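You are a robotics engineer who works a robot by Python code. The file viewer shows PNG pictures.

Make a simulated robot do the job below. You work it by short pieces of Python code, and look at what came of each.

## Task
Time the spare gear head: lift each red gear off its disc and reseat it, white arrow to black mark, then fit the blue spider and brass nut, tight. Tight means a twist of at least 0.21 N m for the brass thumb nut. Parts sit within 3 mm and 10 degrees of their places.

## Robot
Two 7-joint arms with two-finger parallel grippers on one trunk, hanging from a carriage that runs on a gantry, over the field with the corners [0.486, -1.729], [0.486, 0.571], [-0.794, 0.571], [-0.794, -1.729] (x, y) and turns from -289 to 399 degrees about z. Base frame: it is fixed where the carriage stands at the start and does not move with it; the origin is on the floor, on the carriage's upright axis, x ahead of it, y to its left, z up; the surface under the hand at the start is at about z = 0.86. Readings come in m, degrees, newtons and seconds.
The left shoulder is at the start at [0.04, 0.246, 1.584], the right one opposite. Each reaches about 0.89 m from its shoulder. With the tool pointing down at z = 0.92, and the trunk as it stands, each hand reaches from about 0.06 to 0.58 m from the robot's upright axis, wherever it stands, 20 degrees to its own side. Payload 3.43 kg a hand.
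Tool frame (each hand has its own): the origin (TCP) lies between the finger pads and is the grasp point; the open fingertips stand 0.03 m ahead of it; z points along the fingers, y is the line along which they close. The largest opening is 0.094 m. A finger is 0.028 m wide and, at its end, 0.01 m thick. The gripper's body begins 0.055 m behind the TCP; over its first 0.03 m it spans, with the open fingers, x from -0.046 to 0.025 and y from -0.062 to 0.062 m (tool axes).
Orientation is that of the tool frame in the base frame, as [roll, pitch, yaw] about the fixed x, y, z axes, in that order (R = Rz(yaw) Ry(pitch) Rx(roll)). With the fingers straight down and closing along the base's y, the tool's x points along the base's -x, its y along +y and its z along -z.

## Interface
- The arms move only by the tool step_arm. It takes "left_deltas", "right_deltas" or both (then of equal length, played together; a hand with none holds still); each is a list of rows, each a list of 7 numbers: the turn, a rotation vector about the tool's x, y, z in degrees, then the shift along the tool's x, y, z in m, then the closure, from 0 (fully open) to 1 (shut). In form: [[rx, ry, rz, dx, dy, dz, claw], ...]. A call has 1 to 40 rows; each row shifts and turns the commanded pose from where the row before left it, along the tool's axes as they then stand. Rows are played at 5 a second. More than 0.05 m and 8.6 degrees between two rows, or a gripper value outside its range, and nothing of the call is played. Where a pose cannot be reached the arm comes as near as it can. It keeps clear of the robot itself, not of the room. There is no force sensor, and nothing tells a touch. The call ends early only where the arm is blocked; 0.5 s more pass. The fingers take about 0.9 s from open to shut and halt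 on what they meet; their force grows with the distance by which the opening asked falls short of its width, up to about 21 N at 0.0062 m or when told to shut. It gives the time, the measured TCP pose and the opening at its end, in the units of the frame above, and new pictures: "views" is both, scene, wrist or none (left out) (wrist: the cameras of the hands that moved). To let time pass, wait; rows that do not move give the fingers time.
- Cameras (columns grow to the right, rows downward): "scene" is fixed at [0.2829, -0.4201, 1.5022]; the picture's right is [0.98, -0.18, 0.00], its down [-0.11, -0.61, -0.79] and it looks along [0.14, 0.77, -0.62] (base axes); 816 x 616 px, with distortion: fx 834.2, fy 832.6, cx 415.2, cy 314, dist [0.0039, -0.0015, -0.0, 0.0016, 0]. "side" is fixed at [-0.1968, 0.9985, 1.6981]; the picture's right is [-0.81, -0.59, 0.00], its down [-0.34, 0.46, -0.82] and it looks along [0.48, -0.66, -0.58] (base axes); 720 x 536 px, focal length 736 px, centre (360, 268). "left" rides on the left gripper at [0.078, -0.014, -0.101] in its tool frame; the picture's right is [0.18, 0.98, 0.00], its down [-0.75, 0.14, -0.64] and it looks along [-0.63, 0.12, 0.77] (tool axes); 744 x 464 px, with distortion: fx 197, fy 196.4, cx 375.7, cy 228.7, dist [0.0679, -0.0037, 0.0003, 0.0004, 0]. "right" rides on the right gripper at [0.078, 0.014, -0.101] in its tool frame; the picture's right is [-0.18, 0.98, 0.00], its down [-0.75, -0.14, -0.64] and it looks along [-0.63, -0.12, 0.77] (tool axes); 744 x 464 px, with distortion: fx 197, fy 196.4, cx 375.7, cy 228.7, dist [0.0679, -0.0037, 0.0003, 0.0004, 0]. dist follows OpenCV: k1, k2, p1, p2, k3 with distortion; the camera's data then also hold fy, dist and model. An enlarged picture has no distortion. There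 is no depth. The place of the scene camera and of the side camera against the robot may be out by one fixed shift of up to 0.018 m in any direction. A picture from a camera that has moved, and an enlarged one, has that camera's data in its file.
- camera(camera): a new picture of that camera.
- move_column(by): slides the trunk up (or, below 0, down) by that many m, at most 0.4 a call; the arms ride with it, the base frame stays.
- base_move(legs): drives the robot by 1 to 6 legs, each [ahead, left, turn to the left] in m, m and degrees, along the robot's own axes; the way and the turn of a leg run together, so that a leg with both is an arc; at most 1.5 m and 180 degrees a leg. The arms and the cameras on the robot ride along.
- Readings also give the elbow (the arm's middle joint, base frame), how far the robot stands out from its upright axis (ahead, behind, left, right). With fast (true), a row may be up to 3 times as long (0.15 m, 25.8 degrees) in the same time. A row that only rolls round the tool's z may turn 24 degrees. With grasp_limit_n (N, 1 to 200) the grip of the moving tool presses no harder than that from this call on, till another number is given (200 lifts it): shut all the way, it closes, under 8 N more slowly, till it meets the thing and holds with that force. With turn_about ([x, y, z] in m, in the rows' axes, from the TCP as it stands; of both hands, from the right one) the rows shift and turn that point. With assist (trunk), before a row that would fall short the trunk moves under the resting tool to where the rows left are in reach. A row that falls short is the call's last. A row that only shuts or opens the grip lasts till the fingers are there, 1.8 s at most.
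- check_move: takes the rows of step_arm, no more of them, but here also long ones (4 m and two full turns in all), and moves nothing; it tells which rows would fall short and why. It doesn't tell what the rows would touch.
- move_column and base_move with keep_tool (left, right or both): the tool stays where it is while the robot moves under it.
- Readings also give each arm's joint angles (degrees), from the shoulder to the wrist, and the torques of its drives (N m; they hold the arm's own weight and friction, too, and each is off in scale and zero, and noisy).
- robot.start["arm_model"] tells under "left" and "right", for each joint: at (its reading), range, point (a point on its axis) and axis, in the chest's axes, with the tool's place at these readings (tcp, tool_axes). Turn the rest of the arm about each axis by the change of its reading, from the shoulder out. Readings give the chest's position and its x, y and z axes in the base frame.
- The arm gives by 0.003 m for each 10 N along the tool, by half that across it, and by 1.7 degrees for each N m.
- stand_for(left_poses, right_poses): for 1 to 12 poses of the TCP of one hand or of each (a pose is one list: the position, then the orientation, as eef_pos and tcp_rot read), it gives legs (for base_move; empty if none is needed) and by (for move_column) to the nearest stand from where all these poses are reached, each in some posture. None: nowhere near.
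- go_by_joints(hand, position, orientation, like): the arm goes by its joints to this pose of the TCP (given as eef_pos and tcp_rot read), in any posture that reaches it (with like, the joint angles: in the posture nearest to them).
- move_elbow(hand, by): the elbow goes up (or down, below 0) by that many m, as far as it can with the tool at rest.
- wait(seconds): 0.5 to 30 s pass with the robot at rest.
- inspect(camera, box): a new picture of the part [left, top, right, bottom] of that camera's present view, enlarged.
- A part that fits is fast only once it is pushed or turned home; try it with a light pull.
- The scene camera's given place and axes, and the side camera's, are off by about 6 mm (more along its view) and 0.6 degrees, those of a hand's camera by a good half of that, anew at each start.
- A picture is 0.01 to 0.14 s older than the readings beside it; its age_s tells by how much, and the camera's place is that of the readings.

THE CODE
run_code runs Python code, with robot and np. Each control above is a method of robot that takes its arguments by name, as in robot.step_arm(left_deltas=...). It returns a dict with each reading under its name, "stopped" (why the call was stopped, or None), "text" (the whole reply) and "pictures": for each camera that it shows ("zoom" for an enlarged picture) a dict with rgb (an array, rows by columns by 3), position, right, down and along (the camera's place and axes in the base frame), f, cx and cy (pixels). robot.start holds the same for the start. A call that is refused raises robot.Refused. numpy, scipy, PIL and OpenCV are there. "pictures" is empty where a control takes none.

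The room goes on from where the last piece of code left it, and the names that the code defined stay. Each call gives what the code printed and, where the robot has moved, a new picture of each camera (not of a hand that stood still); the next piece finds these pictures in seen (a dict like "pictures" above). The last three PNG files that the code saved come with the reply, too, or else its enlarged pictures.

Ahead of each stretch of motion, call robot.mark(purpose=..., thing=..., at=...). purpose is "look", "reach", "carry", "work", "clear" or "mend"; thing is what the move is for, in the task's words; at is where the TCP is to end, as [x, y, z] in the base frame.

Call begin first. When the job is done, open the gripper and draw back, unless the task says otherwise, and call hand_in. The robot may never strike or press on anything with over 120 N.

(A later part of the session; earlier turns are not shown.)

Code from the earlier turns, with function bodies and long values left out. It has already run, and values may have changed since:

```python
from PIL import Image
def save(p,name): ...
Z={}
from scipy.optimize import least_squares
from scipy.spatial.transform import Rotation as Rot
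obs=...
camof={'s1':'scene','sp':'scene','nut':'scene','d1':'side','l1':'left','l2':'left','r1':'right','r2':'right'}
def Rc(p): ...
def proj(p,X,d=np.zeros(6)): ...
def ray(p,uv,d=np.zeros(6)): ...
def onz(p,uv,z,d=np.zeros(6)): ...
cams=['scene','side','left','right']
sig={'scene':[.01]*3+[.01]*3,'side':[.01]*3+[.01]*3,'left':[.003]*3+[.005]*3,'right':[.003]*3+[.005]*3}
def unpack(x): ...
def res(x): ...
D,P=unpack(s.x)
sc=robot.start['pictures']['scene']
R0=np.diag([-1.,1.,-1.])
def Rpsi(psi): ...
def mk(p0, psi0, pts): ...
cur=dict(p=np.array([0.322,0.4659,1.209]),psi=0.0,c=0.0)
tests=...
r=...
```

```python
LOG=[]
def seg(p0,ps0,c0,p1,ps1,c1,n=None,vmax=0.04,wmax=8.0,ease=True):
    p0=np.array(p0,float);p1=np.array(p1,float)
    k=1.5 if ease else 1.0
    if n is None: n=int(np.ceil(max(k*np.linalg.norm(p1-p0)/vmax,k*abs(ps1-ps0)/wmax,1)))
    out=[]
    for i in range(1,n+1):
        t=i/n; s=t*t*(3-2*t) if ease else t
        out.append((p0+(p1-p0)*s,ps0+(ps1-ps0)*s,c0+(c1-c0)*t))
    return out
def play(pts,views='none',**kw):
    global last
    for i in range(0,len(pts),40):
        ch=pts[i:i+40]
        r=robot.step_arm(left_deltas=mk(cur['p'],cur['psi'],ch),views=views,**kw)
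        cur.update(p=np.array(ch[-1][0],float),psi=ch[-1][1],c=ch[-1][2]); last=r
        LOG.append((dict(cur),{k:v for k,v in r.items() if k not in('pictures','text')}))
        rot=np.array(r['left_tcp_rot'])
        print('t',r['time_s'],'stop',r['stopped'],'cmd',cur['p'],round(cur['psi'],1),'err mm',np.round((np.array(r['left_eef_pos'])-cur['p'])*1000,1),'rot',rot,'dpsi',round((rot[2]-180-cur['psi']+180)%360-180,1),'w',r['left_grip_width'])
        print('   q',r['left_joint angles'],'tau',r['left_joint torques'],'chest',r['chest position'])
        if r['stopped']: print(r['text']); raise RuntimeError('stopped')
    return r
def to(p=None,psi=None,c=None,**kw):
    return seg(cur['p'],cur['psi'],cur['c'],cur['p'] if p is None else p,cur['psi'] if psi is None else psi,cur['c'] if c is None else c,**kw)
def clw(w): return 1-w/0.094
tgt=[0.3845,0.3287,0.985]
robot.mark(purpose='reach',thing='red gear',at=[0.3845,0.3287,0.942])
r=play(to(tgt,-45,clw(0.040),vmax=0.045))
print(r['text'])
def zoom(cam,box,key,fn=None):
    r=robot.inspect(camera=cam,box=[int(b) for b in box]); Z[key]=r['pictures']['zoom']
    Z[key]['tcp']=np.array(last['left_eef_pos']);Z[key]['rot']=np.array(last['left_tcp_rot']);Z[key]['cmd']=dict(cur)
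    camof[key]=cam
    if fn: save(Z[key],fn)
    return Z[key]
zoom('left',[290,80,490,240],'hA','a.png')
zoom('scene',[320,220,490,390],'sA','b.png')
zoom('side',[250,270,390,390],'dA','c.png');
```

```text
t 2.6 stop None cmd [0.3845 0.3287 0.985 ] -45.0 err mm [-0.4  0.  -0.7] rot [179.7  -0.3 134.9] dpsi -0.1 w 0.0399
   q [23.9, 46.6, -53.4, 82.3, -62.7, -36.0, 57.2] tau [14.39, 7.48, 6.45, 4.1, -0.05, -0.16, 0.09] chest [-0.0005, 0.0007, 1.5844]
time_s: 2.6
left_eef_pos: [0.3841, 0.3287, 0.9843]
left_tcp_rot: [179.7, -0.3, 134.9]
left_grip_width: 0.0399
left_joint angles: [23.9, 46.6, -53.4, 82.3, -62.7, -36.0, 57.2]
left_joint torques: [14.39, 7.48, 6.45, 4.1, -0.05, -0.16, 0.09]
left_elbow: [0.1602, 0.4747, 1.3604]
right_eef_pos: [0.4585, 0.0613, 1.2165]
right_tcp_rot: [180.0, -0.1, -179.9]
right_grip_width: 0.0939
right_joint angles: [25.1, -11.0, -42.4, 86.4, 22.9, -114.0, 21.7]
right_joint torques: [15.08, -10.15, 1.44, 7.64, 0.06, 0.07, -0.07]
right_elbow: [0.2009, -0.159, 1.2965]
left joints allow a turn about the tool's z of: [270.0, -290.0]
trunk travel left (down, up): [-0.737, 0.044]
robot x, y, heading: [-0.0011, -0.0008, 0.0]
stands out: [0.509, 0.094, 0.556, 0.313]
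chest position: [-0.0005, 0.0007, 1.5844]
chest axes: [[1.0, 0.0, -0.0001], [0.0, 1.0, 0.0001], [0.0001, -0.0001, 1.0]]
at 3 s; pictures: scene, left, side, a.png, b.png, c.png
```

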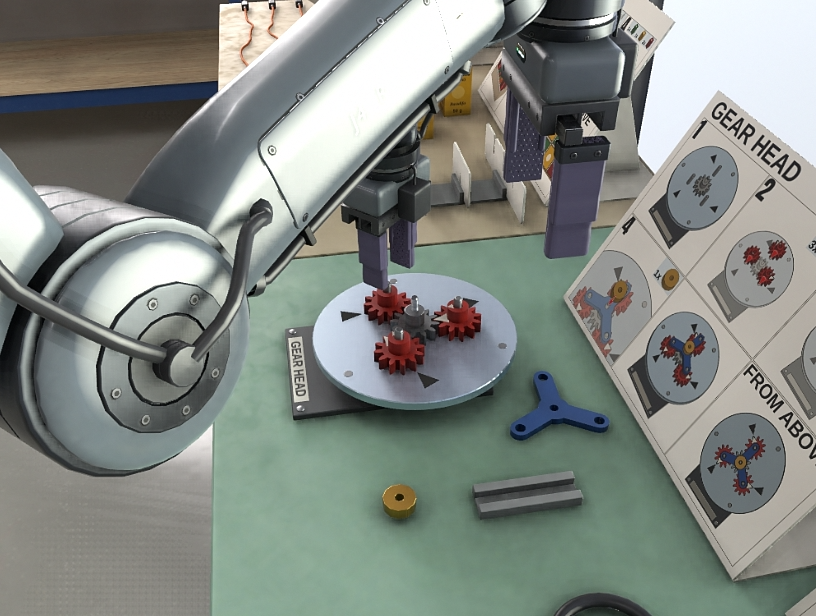

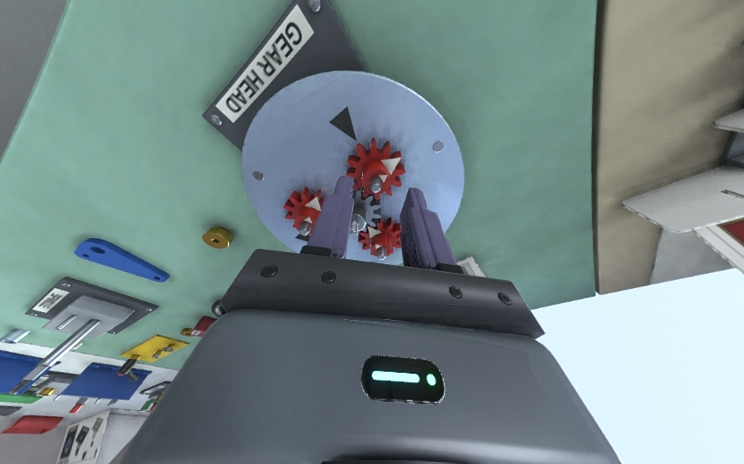

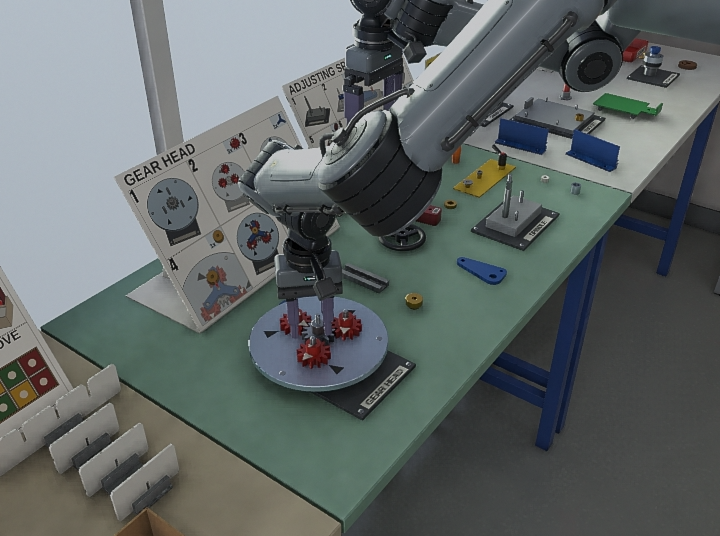

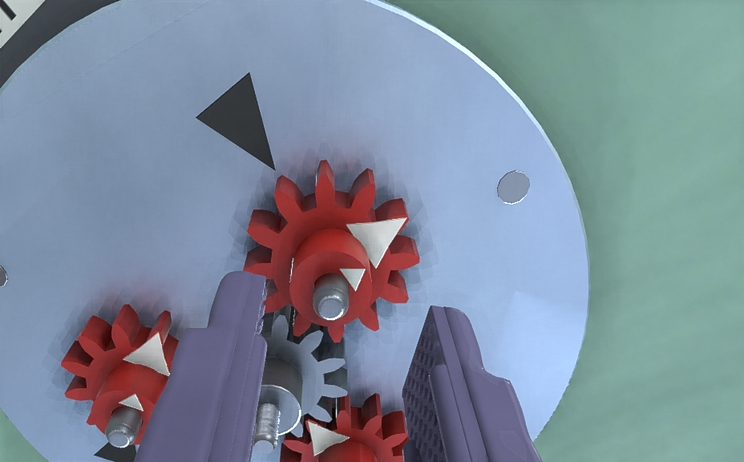

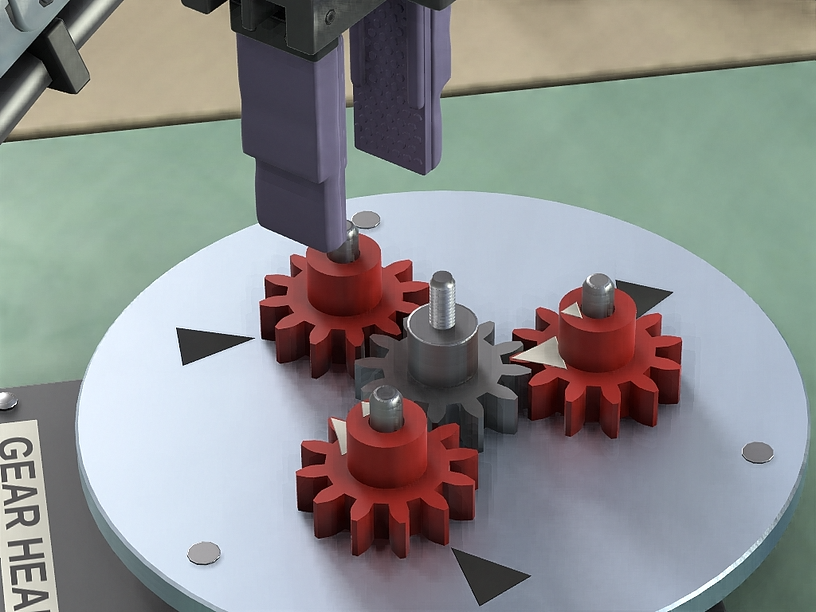

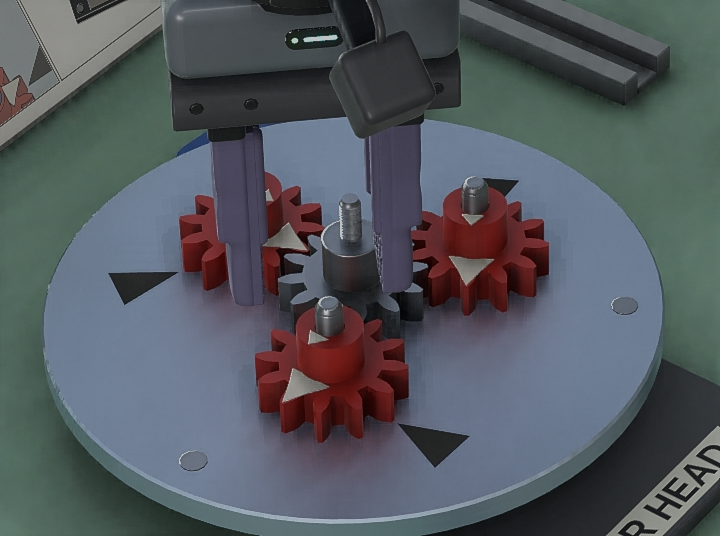

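```python
import cv2
def Rtool(z): return Rot.from_euler('xyz',z['rot'],degrees=True).as_matrix()
def overlay(key,polys,fn,d=None,scale=1,pts=None):
    z=Z[key]; im=np.ascontiguousarray(cv2.resize(z['rgb'],None,fx=scale,fy=scale,interpolation=cv2.INTER_CUBIC))
    d=D[camof[key]] if d is None else d
    for pl in polys:
        uv=(np.atleast_2d(proj(z,np.array(pl),d))+0.5)*scale-0.5
        cv2.polylines(im,[np.round(uv*16).astype(np.int32)],False,(255,255,0),1,cv2.LINE_AA,4)
    for X in (pts if pts is not None else []):
        uv=(proj(z,X,d)+.5)*scale-.5; cv2.circle(im,tuple(np.round(uv*16).astype(int)),32,(0,255,0),-1,cv2.LINE_AA,4)
    Image.fromarray(im).save(fn)
def fingers(z,w):
    R=Rtool(z);out=[]
    for s in(1,-1):
        a,b=s*w/2,s*(w/2+.01)
        out.append([z['tcp']+R@np.array(v) for v in[(.014,a,.03),(-.014,a,.03),(-.014,b,.03),(.014,b,.03),(.014,a,.03)]])
        for x in(.014,-.014):
            for y in(a,b): out.append([z['tcp']+R@np.array(v) for v in[(x,y,.03),(x,y,.01)]])
    return out
def circ(c,r,z=None):
    t=np.linspace(0,2*np.pi,49); return np.stack([c[0]+r*np.cos(t),c[1]+r*np.sin(t),np.full(49,c[2] if z is None else z)],1)
zoom('scene',[340,225,450,320],'sA2');zoom('side',[270,275,370,365],'dA2');zoom('left',[320,135,440,225],'hA2')
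for k,fn in[('sA2','a.png'),('dA2','b.png'),('hA2','c.png')]:
    overlay(k,fingers(Z[k],0.0399)+[circ(P['PA'],.012,.9252)],fn,pts=[P[n] for n in('PA','TA','TA1','TA2','WA','S1','ST')],scale=1.5)
```

```text
at 3 s; pictures: a.png, b.png, c.png
```

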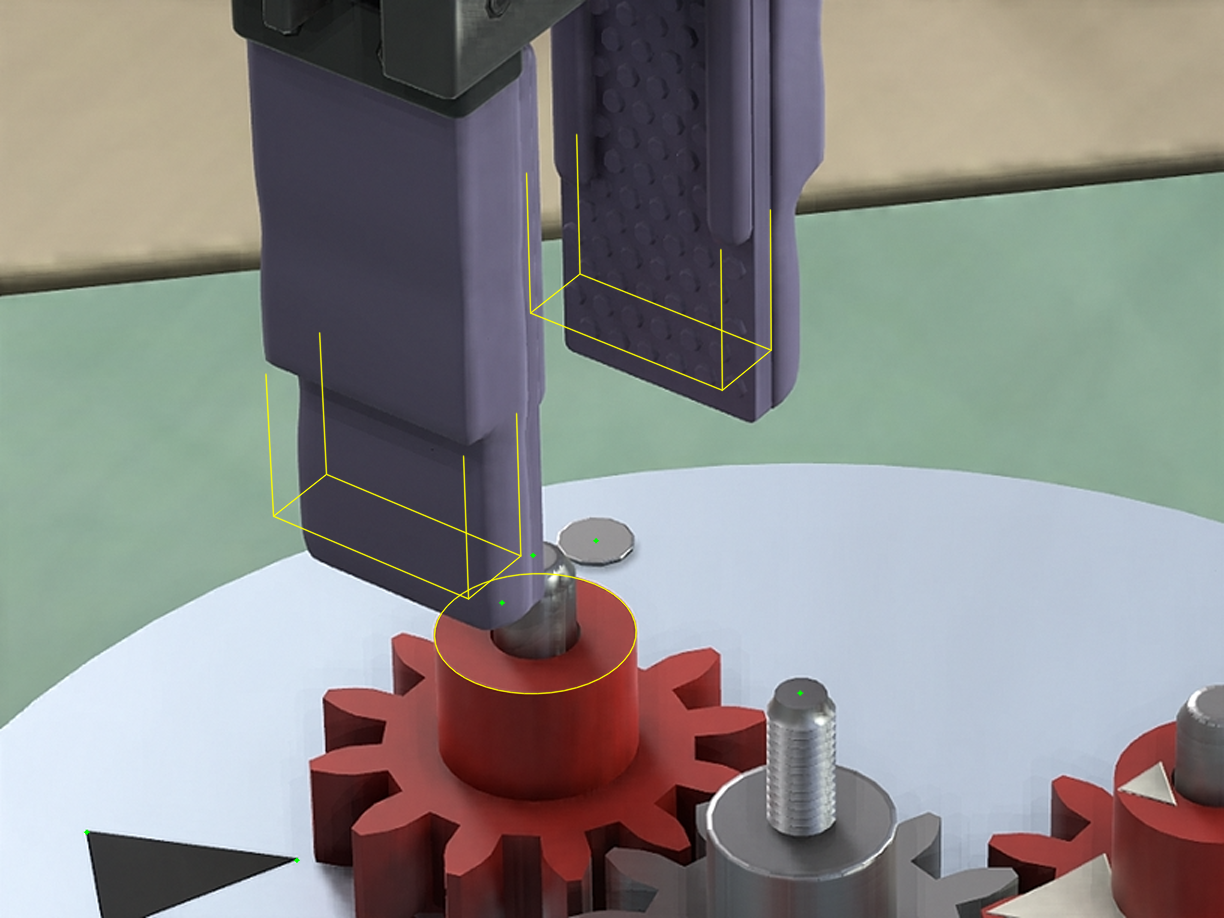

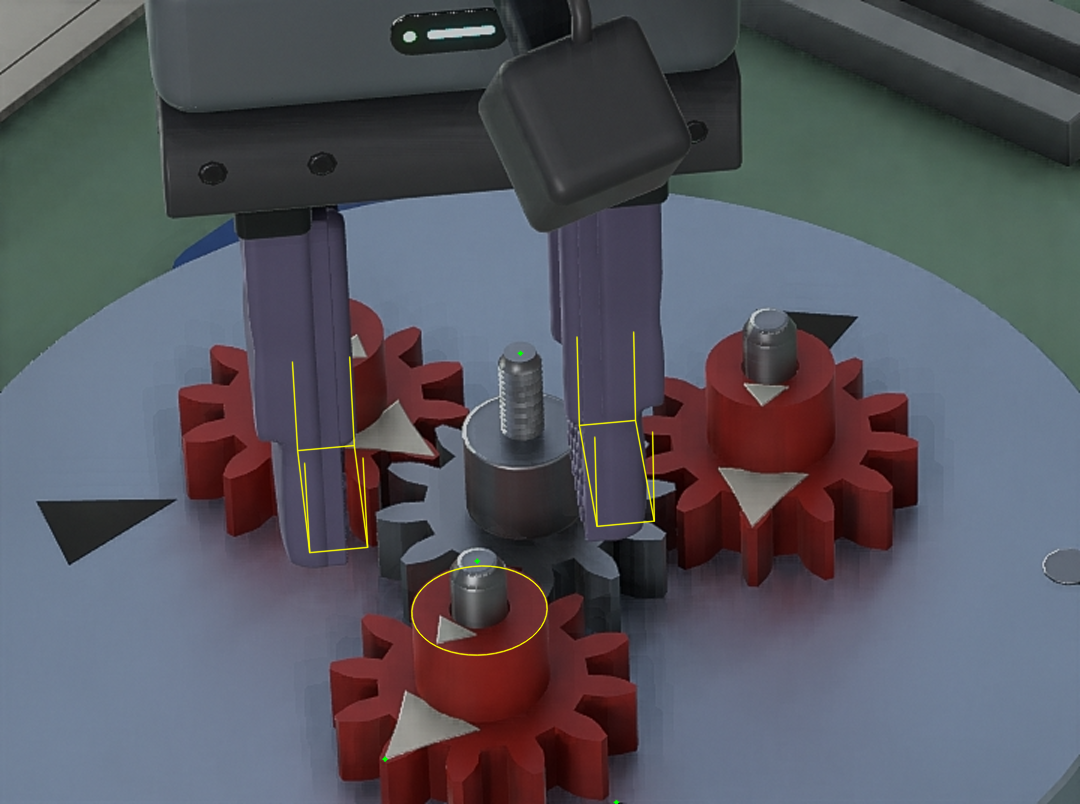

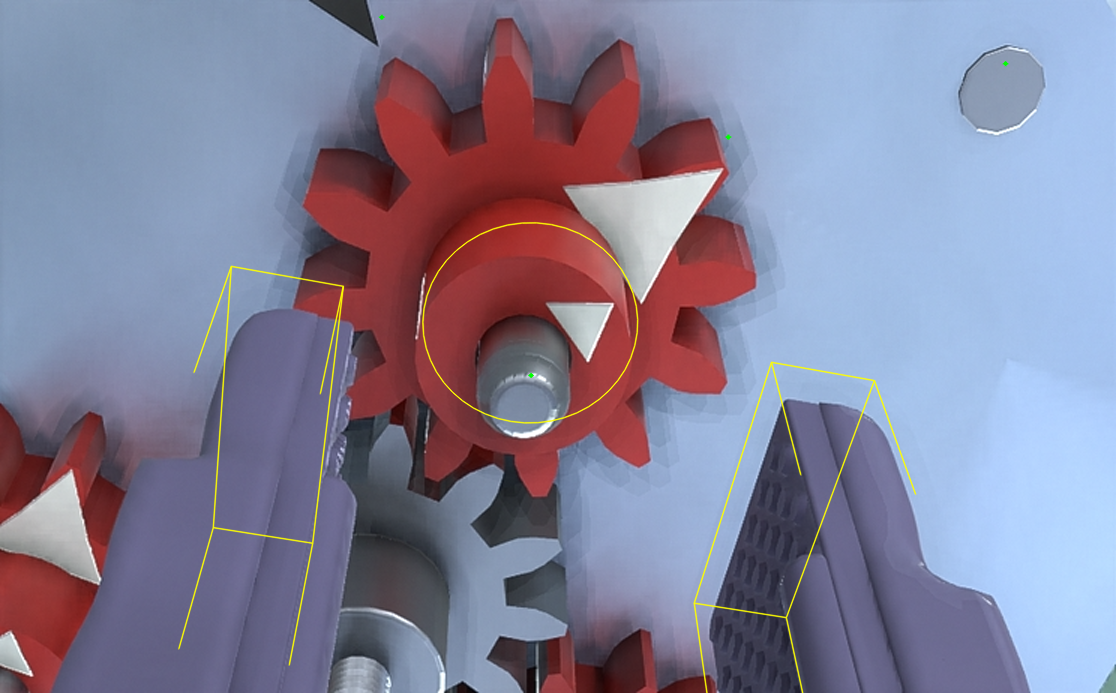

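```python
def us(uv,s=1.5): return ((uv[0]+.5)/s-.5,(uv[1]+.5)/s-.5)
st=robot.start
for k in ['l1','l2','ln','lf']:
    Z[k]['tcp']=np.array(st['left_eef_pos']);Z[k]['rot']=np.array(st['left_tcp_rot']);camof[k]='left'
camof['dn']='side'
poseof={k:'p0' for k in['l1','l2','ln','lf']}
poseof.update({k:'p1' for k in['hA','hA2','sA','sA2','dA','dA2']})
obs['d1'].pop('TB',None)
obs['dn']=dict(N=(362,257),S3=(153,496)); obs['ln']=dict(N=(338,236))
obs['hA']=dict(TA1=(249,72),TA2=(196,117),WC=(159,332),PC=(119,439),WB=(308,424))
obs['hA2']={k:us(v) for k,v in dict(TA=(377,45),S1=(1002,90),WA=(723,169),PA=(524,408)).items()}
# finger corner observations: (key, sx, sy, width, uv)
fobs=[('sA2',1,1,.0399,us((566,348))),('sA2',-1,1,.0399,us((753,423))),
('dA2',1,1,.0399,us((346,563))),('dA2',1,-1,.0399,us((585,541))),
('hA2',1,1,.0399,us((786,399))),('hA2',1,-1,.0399,us((354,321))),
('lf',1,-1,.0939,(246,84)),('lf',1,1,.0939,(538,136))]
zoom('left',[190,205,250,265],'hN','a.png'); poseof['hN']='p1'
zoom('left',[240,235,560,325],'hS','b.png'); poseof['hS']='p1'
zoom('left',[190,0,480,200],'hW','c.png'); poseof['hW']='p1'
```

```text
at 3 s; pictures: a.png, b.png, c.png
```

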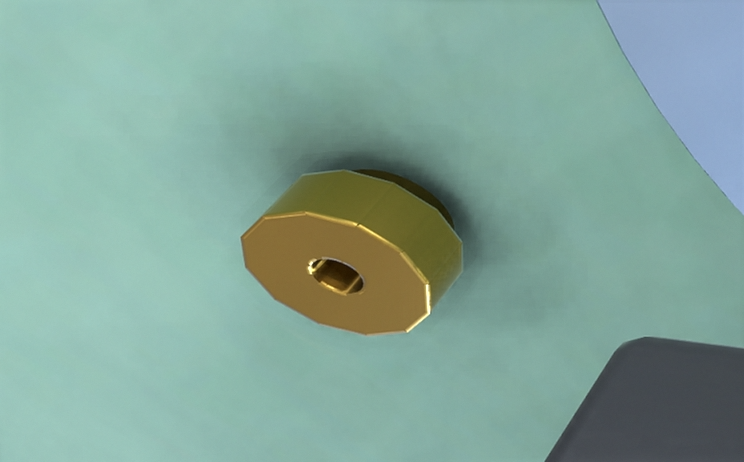

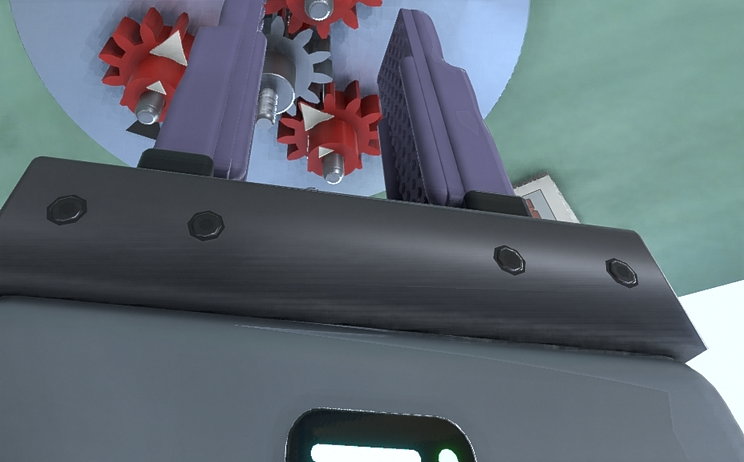

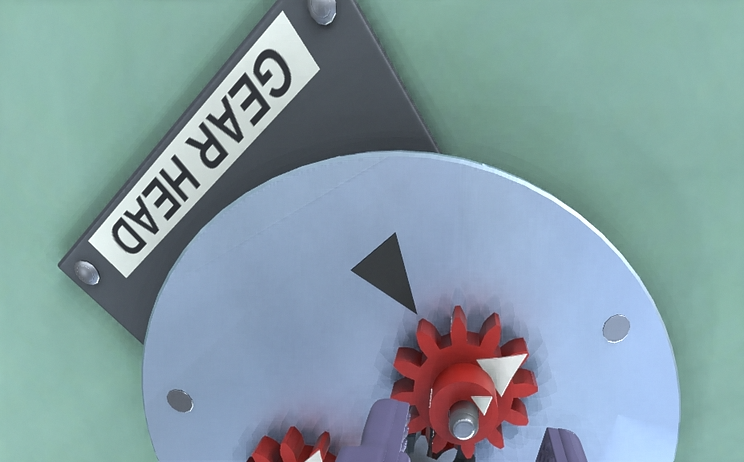

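```python
obs['hN']=dict(N=(335,275)); obs['hW']=dict(S3=(180,400)); obs['hS']=dict(PB=(333,176))
# tool-fixed points (gripper screws)
tobs=[('hS','g0',(67,209)),('hS','g1',(206,225)),('hS','g2',(509,260)),('hS','g3',(622,272)),
('dA2','g3',us((213,172))),('dA2','g2',us((322,163))),('dA2','g0',us((696,131)))]
def bundle(verbose=True,psig=0.0004,rsig=0.12):
    global D,P,PO,TP,HX
    names=sorted({n for o in obs.values() for n in o}); poses=sorted(set(poseof.values())); tn=sorted({t[1] for t in tobs})
    nP=len(names)
    def unpack(x):
        i=0;D={};P={};PO={};TP={}
        for c in cams: D[c]=x[i:i+6];i+=6
        for n in names: P[n]=x[i:i+3];i+=3
        for n in poses: PO[n]=x[i:i+6];i+=6
        for n in tn: TP[n]=x[i:i+3];i+=3
        return D,P,PO,TP,x[i:]
    def pw(k,X,D,PO):
        z=Z[k]
        if camof[k]=='left':
            e=PO[poseof[k]]
            X=z['tcp']+Rot.from_rotvec(-e[3:]).apply(X-z['tcp']-e[:3])
        return proj(z,X,D[camof[k]])
    def pt(k,v,D,PO):
        z=Z[k]; X=Rtool(z)@np.array(v)
        if camof[k]!='left':
            e=PO[poseof[k]]; X=Rot.from_rotvec(e[3:]).apply(X)+e[:3]
        return proj(z,z['tcp']+X,D[camof[k]])
    def res(x,show=False):
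        D,P,PO,TP,h=unpack(x); r=[]
        for k,o in obs.items():
            e=np.atleast_2d(pw(k,np.array([P[n] for n in o]),D,PO))-np.array(list(o.values())); r+=list(e.ravel())
            if show: print(k,{n:np.round(v,1).tolist() for n,v in zip(o,e) if np.abs(v).max()>1.5})
        for k,sx,sy,w,uv in fobs:
            e=pt(k,(sx*h[0],sy*(w/2+h[1]),0.03+h[2]),D,PO)-uv; r+=list(e/2)
            if show: print('f',k,sx,sy,np.round(e,1))
        for k,n,uv in tobs:
            e=pt(k,TP[n],D,PO)-uv; r+=list(e)
            if show: print('t',k,n,np.round(e,1))
        for a,b in(('g0','g3'),('g1','g2')): r+=list((TP[a]-TP[b]*[1,-1,1])/0.0002)
        r+=list((TP['g0']-TP['g1'])[[0,2]]/0.0003)
        for c in cams: r+=list(D[c]/sig[c])
        for n in poses: r+=list(PO[n]/([psig]*3+[np.radians(rsig)]*3))
        r+=[(h[0]-.0135)/.001,h[1]/.0007,h[2]/.0007]
        return np.array(r)
    x0=np.r_[np.concatenate([D[c] for c in cams]),np.concatenate([P.get(n,[.4,.28,.9]) for n in names]),np.zeros(6*len(poses)),np.concatenate([TP.get(n,[.015,0,-.06]) for n in tn]),[.0135,0,0]]
    s=least_squares(res,x0,loss='soft_l1',x_scale=0.005)
    D,P,PO,TP,HX=unpack(s.x)
    if verbose: res(s.x,True)
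    for c in cams: print(c,D[c][:3]*1000,np.degrees(D[c][3:]))
    for n in poses: print(n,PO[n][:3]*1000,np.degrees(PO[n][3:]))
    print(TP,HX,s.cost)
    for n in names: print(n,P[n])
TP={'g0':np.array([.015,-.05,-.06]),'g1':np.array([.015,-.03,-.06]),'g2':np.array([.015,.03,-.06]),'g3':np.array([.015,.05,-.06])}
bundle()
```

```text
s1 {'PB': [-0.4, 2.0]}
d1 {'WA': [0.1, -1.8]}
l2 {'PC': [-1.7, 0.9]}
l1 {}
r1 {'PC': [2.6, -0.7], 'PA': [1.5, 3.0], 'S2': [0.3, 2.2]}
r2 {}
sp {}
nut {}
dn {}
ln {}
hA {'WB': [-1.2, -4.3]}
hA2 {}
hN {}
hW {}
hS {}
f sA2 1 1 [-0.6 -0.9]
f sA2 -1 1 [-0.8  0. ]
f dA2 1 1 [0.9 0.9]
f dA2 1 -1 [2. 1.]
f hA2 1 1 [-1.1 -0.9]
f hA2 1 -1 [-0.8 -0. ]
f lf 1 -1 [5.1 6.5]
f lf 1 1 [2.3 4.3]
t hS g0 [-0.1 -0. ]
t hS g1 [0.2 0. ]
t hS g2 [ 0.3 -0.1]
t hS g3 [-0.3  0.3]
t dA2 g3 [-0.4  0.2]
t dA2 g2 [ 0.1 -0.2]
t dA2 g0 [-0.2  0.4]
scene [-1.3934 10.6773 -1.5511] [0.0168 0.4127 0.2388]
side [7.5147 3.7016 7.9985] [-0.1229  0.1716  0.126 ]
left [-2.7362 -1.4618 -4.4884] [ 0.2435 -0.0716  0.1973]
right [ 4.0613 -1.9952 -3.3807] [-0.0129  0.0545  0.0558]
p0 [0.3408 0.1508 0.0138] [ 0.0669 -0.1252  0.0794]
p1 [-0.2487 -0.193  -0.0075] [ 0.0215  0.0313 -0.0196]
{'g0': array([ 0.0241, -0.0394, -0.0636]), 'g1': array([ 0.0241, -0.0217, -0.0636]), 'g2': array([ 0.024 ,  0.0216, -0.0636]), 'g3': array([ 0.0242,  0.0394, -0.0636])} [0.0136 0.0008 0.    ] 48.45459978144625
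H0 [0.5361 0.1743 0.8677]
H1 [0.4928 0.1522 0.8676]
H2 [0.5385 0.2227 0.8678]
H3 [0.5769 0.1476 0.868 ]
N [0.3537 0.076  0.8774]
PA [0.3811 0.3282 0.9426]
PB [0.454  0.2863 0.942 ]
PC [0.3814 0.2444 0.9425]
S1 [0.3968 0.3854 0.9021]
S2 [0.4958 0.2443 0.9021]
S3 [0.3241 0.2288 0.9019]
ST [0.4054 0.2863 0.9503]
TA [0.3516 0.328  0.9016]
TA1 [0.3275 0.3379 0.9016]
TA2 [0.3276 0.3183 0.9013]
TB1 [0.4894 0.3281 0.9015]
TB2 [0.4724 0.3377 0.9018]
TC [0.3964 0.2186 0.9011]
TC1 [0.3999 0.1926 0.9015]
TC2 [0.4167 0.2024 0.9018]
WA [0.3809 0.3553 0.9163]
WB [0.4269 0.2861 0.9154]
WB1 [0.4431 0.2944 0.9158]
WB2 [0.4429 0.2783 0.9155]
WC [0.3675 0.2675 0.916 ]
wB [0.4427 0.2865 0.9313]
at 3 s; pictures: none, as the robot has not moved
```

```python
for k in ['lf','l2','hA','hA2','hS']:
    z=Z[k];R=Rtool(z); print(k,R.T@(z['position']-z['tcp']),(Rc(z)@R).ravel())
for k,fn,w in[('lf','a.png',.0939),('hA2','c.png',.0399)]:
    overlay(k,fingers(Z[k],w+2*HX[1])+[circ(P['PA'],.012,.9313)],fn,pts=[P[n] for n in('PA','TA','TA1','TA2','WA','S1','ST')],scale=1.5)
```

```text
lf [ 0.0768 -0.0148 -0.0999] [ 0.1814  0.9834 -0.0003 -0.7552  0.1391 -0.6405 -0.6299  0.1164  0.7679]
l2 [ 0.0768 -0.0148 -0.0999] [ 0.1814  0.9834 -0.0003 -0.7552  0.1391 -0.6405 -0.6299  0.1164  0.7679]
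hA [ 0.0756 -0.0133 -0.0996] [ 0.1854  0.9827  0.0011 -0.7519  0.1426 -0.6437 -0.6327  0.1185  0.7653]
hA2 [ 0.0756 -0.0133 -0.0996] [ 0.1854  0.9827  0.0011 -0.7519  0.1426 -0.6437 -0.6327  0.1185  0.7653]
hS [ 0.0756 -0.0133 -0.0996] [ 0.1854  0.9827  0.0011 -0.7519  0.1426 -0.6437 -0.6327  0.1185  0.7653]
at 3 s; pictures: a.png, c.png
```

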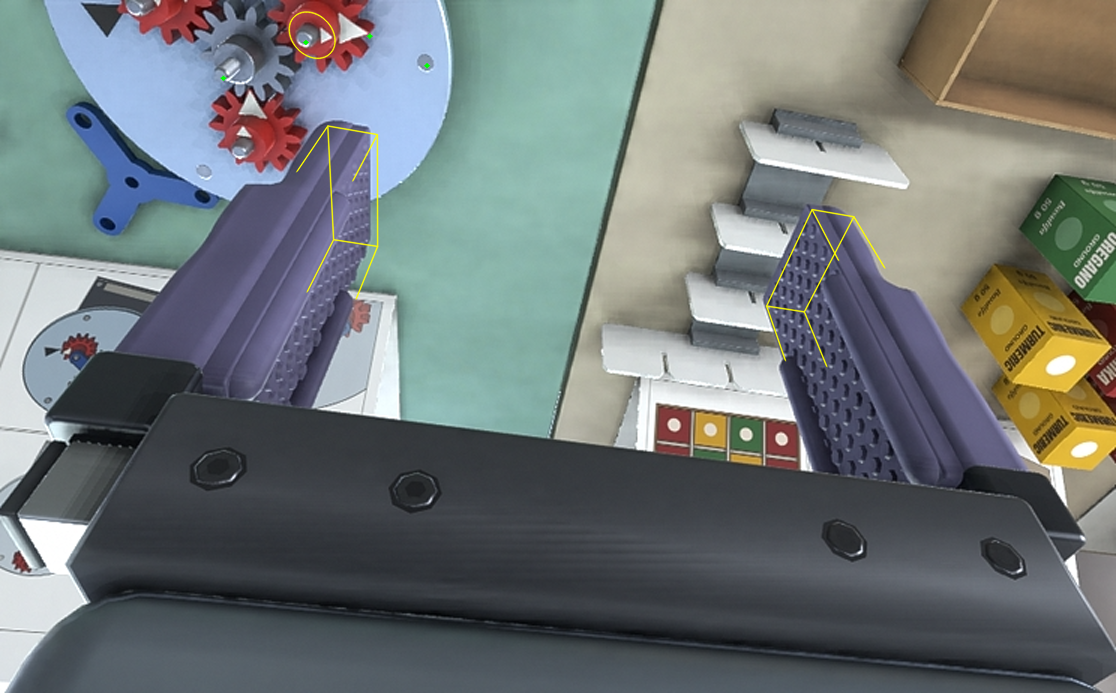

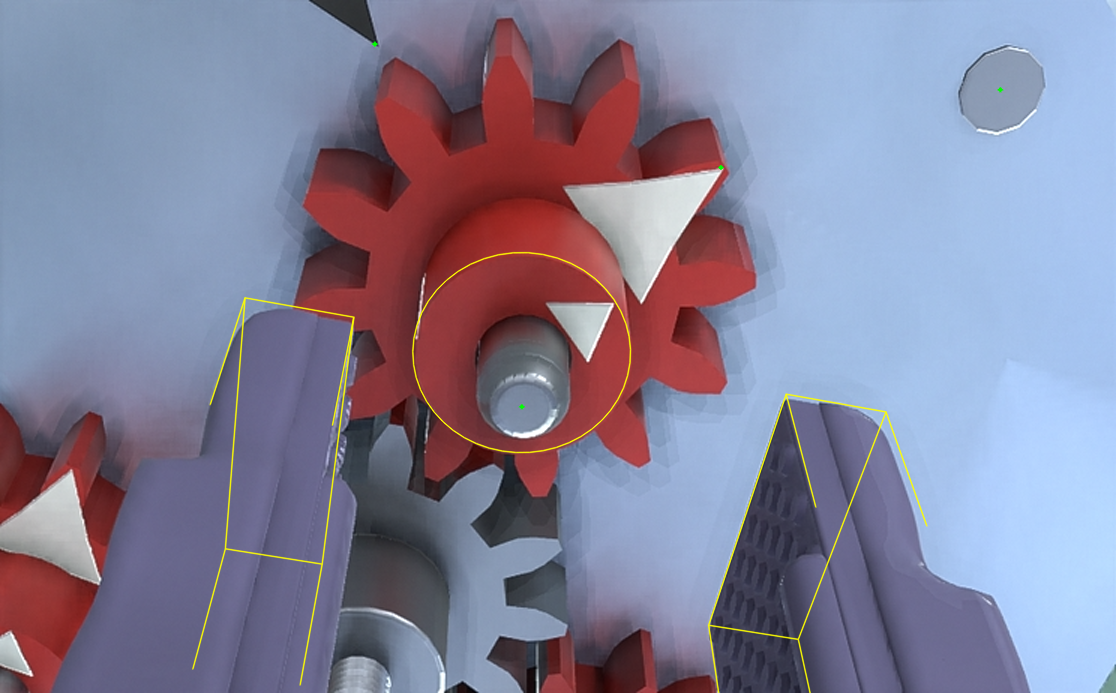

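```python
am=robot.start['arm_model']['left']
def fk(q,chest=(0,0,1.584)):
    R=np.eye(3);t=np.zeros(3)
    for a,p,ax,qq in zip(am['at'],am['point'],am['axis'],q):
        ax=np.array(ax)/np.linalg.norm(ax);p=np.array(p)
        Ri=Rot.from_rotvec(ax*np.radians(qq-a)).as_matrix(); ti=p-Ri@p
        t=R@ti+t;R=R@Ri
    return R@np.array(am['tcp'])+t+chest, R@np.array(am['tool_axes']).T
for k,rd,cp,ps in[('lf',st,[0.322,0.4659,1.209],0),('hA',last,cur['p'],-45)]:
    z=Z[k];R=Rpsi(ps); print(k,'cmd',R.T@(z['position']-cp),(Rc(z)@R).ravel())
    p,R=fk(rd['left_joint angles'],rd['chest position']); print('   fk',p,Rot.from_matrix(R).as_euler('xyz',degrees=True),R.T@(z['position']-p),(Rc(z)@R).ravel())
p=st['pictures']['right'];print(R0.T@(p['position']-st['right_eef_pos']),(Rc(p)@R0).ravel())
print({a:v for a,v in seen['left'].items() if a!='rgb'}); print({a:v for a,v in Z['hA'].items() if a!='rgb'})
```

```text
lf cmd [ 0.0769 -0.0152 -0.0996] [ 0.1831  0.9831 -0.0003 -0.755   0.1405 -0.6405 -0.6297  0.1175  0.7679]
   fk [0.3221 0.4664 1.2096] [-179.9794    0.1047  179.964 ] [ 0.0768 -0.0158 -0.0991] [ 0.1838  0.983  -0.001  -0.7561  0.1407 -0.6392 -0.6282  0.1182  0.769 ]
hA cmd [ 0.0754 -0.014  -0.0992] [ 0.1837  0.983  -0.005  -0.7555  0.1379 -0.6405 -0.6289  0.1214  0.768 ]
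   fk [0.3837 0.33   0.9852] [179.7675  -0.21   135.0036] [ 0.0743 -0.014  -0.0988] [ 0.1836  0.983  -0.0003 -0.7532  0.1405 -0.6427 -0.6317  0.1183  0.7661]
[ 0.0773  0.0147 -0.0999] [-0.1834  0.983  -0.0008 -0.7539 -0.1412 -0.6417 -0.6309 -0.1171  0.767 ]
{'position': array([0.3213, 0.3721, 1.0842]), 'right': array([0.5652, 0.8249, 0.005 ]), 'down': array([ 0.6317, -0.4367,  0.6405]), 'along': array([ 0.5305, -0.3588, -0.768 ]), 'f': 197.0, 'cx': 375.7, 'cy': 228.7, 'fy': 196.4, 'dist': array([ 0.0679, -0.0037,  0.0003,  0.0004,  0.    ]), 'model': 'radial', 'age_s': 0.046}
{'position': array([0.3213, 0.3721, 1.0842]), 'right': array([0.5652, 0.8249, 0.005 ]), 'down': array([ 0.6317, -0.4367,  0.6405]), 'along': array([ 0.5305, -0.3588, -0.768 ]), 'f': 585.3, 'cx': 331.5, 'cy': 428.1, 'age_s': 0.046, 'tcp': array([0.3841, 0.3287, 0.9843]), 'rot': array([179.7,  -0.3, 134.9]), 'cmd': {'p': array([0.3845, 0.3287, 0.985 ]), 'psi': -45.0, 'c': 0.574468085106383}}
at 3 s; pictures: none, as the robot has not moved
```

```python
POSE={}
def addpose(name,rd,cp,ps,usecmd=True,s=0.0004):
    pf,Rf=fk(rd['left_joint angles'],rd['chest position'])
    ps_=[np.array(rd['left_eef_pos']),pf]; Rs=[Rot.from_euler('xyz',rd['left_tcp_rot'],degrees=True).as_matrix(),Rf]; w=[1,.6]
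    if usecmd: ps_.append(np.array(cp)); Rs.append(Rpsi(ps)); w.append(.7)
    POSE[name]=(np.average(ps_,0,weights=w),Rot.from_matrix(np.array(Rs)).mean(w).as_matrix(),s)
addpose('p0',st,[0.322,0.4659,1.209],0); addpose('p1',last,cur['p'],-45)
CN=dict(position=np.array([0.0765,-0.0143,-0.0997]),right=np.array([.1835,.983,0]),down=np.array([-.7541,.1408,-.6415]),along=np.array([-.6306,.1177,.7671]))
def camT(k): 
    z=Z[k]; return dict(CN,f=z['f'],cx=z['cx'],cy=z['cy'])
def Tk(k,PO_=None):
    n=poseof[k]; p,R,_=POSE[n]; e=(PO if PO_ is None else PO_).get(n,np.zeros(6))
    return p+e[:3],Rot.from_rotvec(e[3:]).as_matrix()@R
def pw(k,X,D_=None,PO_=None):
    D_=D if D_ is None else D_
    if camof[k]=='left':
        p,R=Tk(k,PO_); return proj(camT(k),(np.array(X)-p)@R,D_['left'])
    return proj(Z[k],X,D_[camof[k]])
def pt(k,v,D_=None,PO_=None):
    D_=D if D_ is None else D_
    if camof[k]=='left': return proj(camT(k),np.array(v),D_['left'])
    p,R=Tk(k,PO_); return proj(Z[k],p+np.array(v)@R.T,D_[camof[k]])
from scipy.sparse import lil_matrix
def bundle(verbose=True,rsig=0.12,showP=None):
    global D,P,PO,TP,HX
    names=sorted({n for o in obs.values() for n in o}); poses=sorted(POSE); tn=sorted({t[1] for t in tobs})
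    def unpack(x):
        i=0;D={};P={};PO={};TP={}
        for c in cams: D[c]=x[i:i+6];i+=6
        for n in names: P[n]=x[i:i+3];i+=3
        for n in poses: PO[n]=x[i:i+6];i+=6
        for n in tn: TP[n]=x[i:i+3];i+=3
        return D,P,PO,TP,x[i:]
    def res(x,show=False):
        D,P,PO,TP,h=unpack(x); r=[]
        for k,o in obs.items():
            e=np.atleast_2d(pw(k,np.array([P[n] for n in o]),D,PO))-np.array(list(o.values())); r+=list(e.ravel())
            bad={n:np.round(v,1).tolist() for n,v in zip(o,e) if np.abs(v).max()>2}
            if show and bad: print(k,bad)
        for k,sx,sy,w,uv in fobs:
            e=pt(k,(sx*h[0],sy*(w/2+h[1]),0.03+h[2]),D,PO)-uv; r+=list(e/1.5)
            if show and np.abs(e).max()>1.5: print('f',k,sx,sy,np.round(e,1))
        for k,n,uv in tobs:
            e=pt(k,TP[n],D,PO)-uv; r+=list(e)
            if show and np.abs(e).max()>1.5: print('t',k,n,np.round(e,1))
        for a,b in(('g0','g3'),('g1','g2')): r+=list((TP[a]-TP[b]*[1,-1,1])/0.0002)
        r+=list((TP['g0']-TP['g1'])[[0,2]]/0.0003)
        for c in cams: r+=list(D[c]/sig[c])
        for n in poses: r+=list(PO[n]/([POSE[n][2]]*3+[np.radians(rsig)*POSE[n][2]/.0004]*3))
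        r+=[(h[0]-.0135)/.001,h[1]/.0007,h[2]/.0007]
        return np.array(r)
    x0=np.r_[np.concatenate([D[c] for c in cams]),np.concatenate([P.get(n,[.4,.28,.9]) for n in names]),np.concatenate([PO.get(n,np.zeros(6)) for n in poses]),np.concatenate([TP.get(n,[.015,0,-.06]) for n in tn]),HX]
    s=least_squares(res,x0,loss='soft_l1',x_scale=0.005,ftol=1e-5,max_nfev=25)
    D,P,PO,TP,HX=unpack(s.x)
    if verbose: res(s.x,True)
    for c in cams: print(c,D[c][:3]*1000,np.degrees(D[c][3:]))
    for n in poses: print(n,PO[n][:3]*1000,np.degrees(PO[n][3:]))
    print(HX,s.cost)
    for n in (showP or names): print(n,P[n])
sig['left']=[.004]*3+[.006]*3;sig['right']=[.004]*3+[.006]*3
obs['hA'].pop('WB')
bundle()
```

```text
s1 {'PB': [-0.5, 2.0]}
l2 {'PC': [-2.1, 0.8]}
r1 {'PC': [2.6, -0.6], 'PA': [1.6, 3.2], 'S2': [0.3, 2.1]}
scene [-1.1677  8.726  -3.6136] [0.1092 0.4281 0.026 ]
side [3.6114 1.7407 4.3681] [-0.0509 -0.0063  0.2149]
left [-1.7455  0.003  -4.1194] [0.1019 0.0514 0.1857]
right [ 4.5362 -0.8557 -4.3981] [-0.1185  0.2061  0.0176]
p0 [-0.0282 -0.0843 -0.0027] [ 0.0339  0.0391 -0.0256]
p1 [ 0.0541  0.0657 -0.0038] [-0.0276 -0.0373  0.0085]
[0.0136 0.0008 0.0001] 35.20650715316426
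H0 [0.536  0.174  0.8677]
H1 [0.4926 0.1519 0.8677]
H2 [0.5385 0.2225 0.8677]
H3 [0.5768 0.1471 0.8679]
N [0.353  0.0758 0.8781]
PA [0.3812 0.3287 0.943 ]
PB [0.4541 0.2866 0.9422]
PC [0.3813 0.2447 0.943 ]
S1 [0.3969 0.386  0.9022]
S2 [0.4958 0.2443 0.9021]
S3 [0.3237 0.2292 0.9025]
ST [0.4055 0.2867 0.9506]
TA [0.3515 0.3285 0.902 ]
TA1 [0.3273 0.3385 0.9021]
TA2 [0.3274 0.3188 0.9018]
TB1 [0.4897 0.3284 0.9014]
TB2 [0.4726 0.338  0.9017]
TC [0.3961 0.2188 0.9015]
TC1 [0.3996 0.1927 0.9019]
TC2 [0.4165 0.2026 0.9021]
WA [0.3809 0.3559 0.9166]
WB [0.4269 0.2863 0.9156]
WB1 [0.4432 0.2947 0.9159]
WB2 [0.443  0.2786 0.9157]
WC [0.3673 0.2679 0.9164]
wB [0.4429 0.2868 0.9315]
at 3 s; pictures: none, as the robot has not moved
```

```python
ZG=0.9485
robot.mark(purpose='reach',thing='red gear',at=[0.3812,0.3287,ZG])
pts=to([0.3812,0.3287,ZG],c=clw(0.034),n=5)
pts=[(np.r_[pts[-1][0][:2] if i>=1 else p[:2],p[2]],a,c) for i,(p,a,c) in enumerate(pts)]
play(pts)
def snap(name,usecmd=True,s=0.0004):
    addpose(name,last,cur['p'],cur['psi'],usecmd,s); PO[name]=np.zeros(6); cur['pose']=name
def zm(cam,box,key,fn=None):
    z=zoom(cam,box,key,fn); poseof[key]=cur['pose']; return z
def draw(key,fn,world=[],tool=[],wp=[],scale=1.5):
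    z=Z[key]; im=np.ascontiguousarray(cv2.resize(z['rgb'],None,fx=scale,fy=scale,interpolation=cv2.INTER_CUBIC))
    for pls,f,col in((world,pw,(255,255,0)),(tool,pt,(0,255,255))):
        for pl in pls:
            uv=(np.atleast_2d(f(key,np.array(pl)))+0.5)*scale-0.5
            cv2.polylines(im,[np.round(uv*16).astype(np.int32)],False,col,1,cv2.LINE_AA,4)
    for X in wp:
        uv=(pw(key,X)+.5)*scale-.5; cv2.circle(im,tuple(np.round(uv*16).astype(int)),32,(0,255,0),-1,cv2.LINE_AA,4)
    Image.fromarray(im).save(fn)
def ftool(w):
    out=[]
    for s in(1,-1):
        a=s*(w/2+HX[1]); z=.03+HX[2]
        out.append([(HX[0],a,z-.012),(HX[0],a,z),(-HX[0],a,z),(-HX[0],a,z-.012)])
    return out
snap('p2')
zm('left',[320,150,440,240],'hA3');zm('scene',[335,250,470,350],'sA3');zm('side',[260,290,380,380],'dA3')
for k,fn in[('hA3','a.png'),('sA3','b.png'),('dA3','c.png')]:
    draw(k,fn,world=[circ(P['PA'],.012,.9318)],tool=ftool(last['left_grip_width'])+[circ([0,0,ZG-.9318],.012)],wp=[P[n] for n in('PA','TA','TA1','TA2','WA','S1','ST')])
```

```text
t 4.4 stop None cmd [0.3812 0.3287 0.9485] -45.0 err mm [-0.8 -0.1 -0.4] rot [-179.8    0.1  135.1] dpsi 0.1 w 0.039
   q [23.0, 43.8, -55.2, 75.7, -56.4, -34.5, 51.2] tau [14.09, 6.91, 6.13, 3.6, -0.09, -0.19, 0.02] chest [-0.0005, 0.0006, 1.5844]
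at 4 s; pictures: scene, left, side, a.png, b.png, c.png
```

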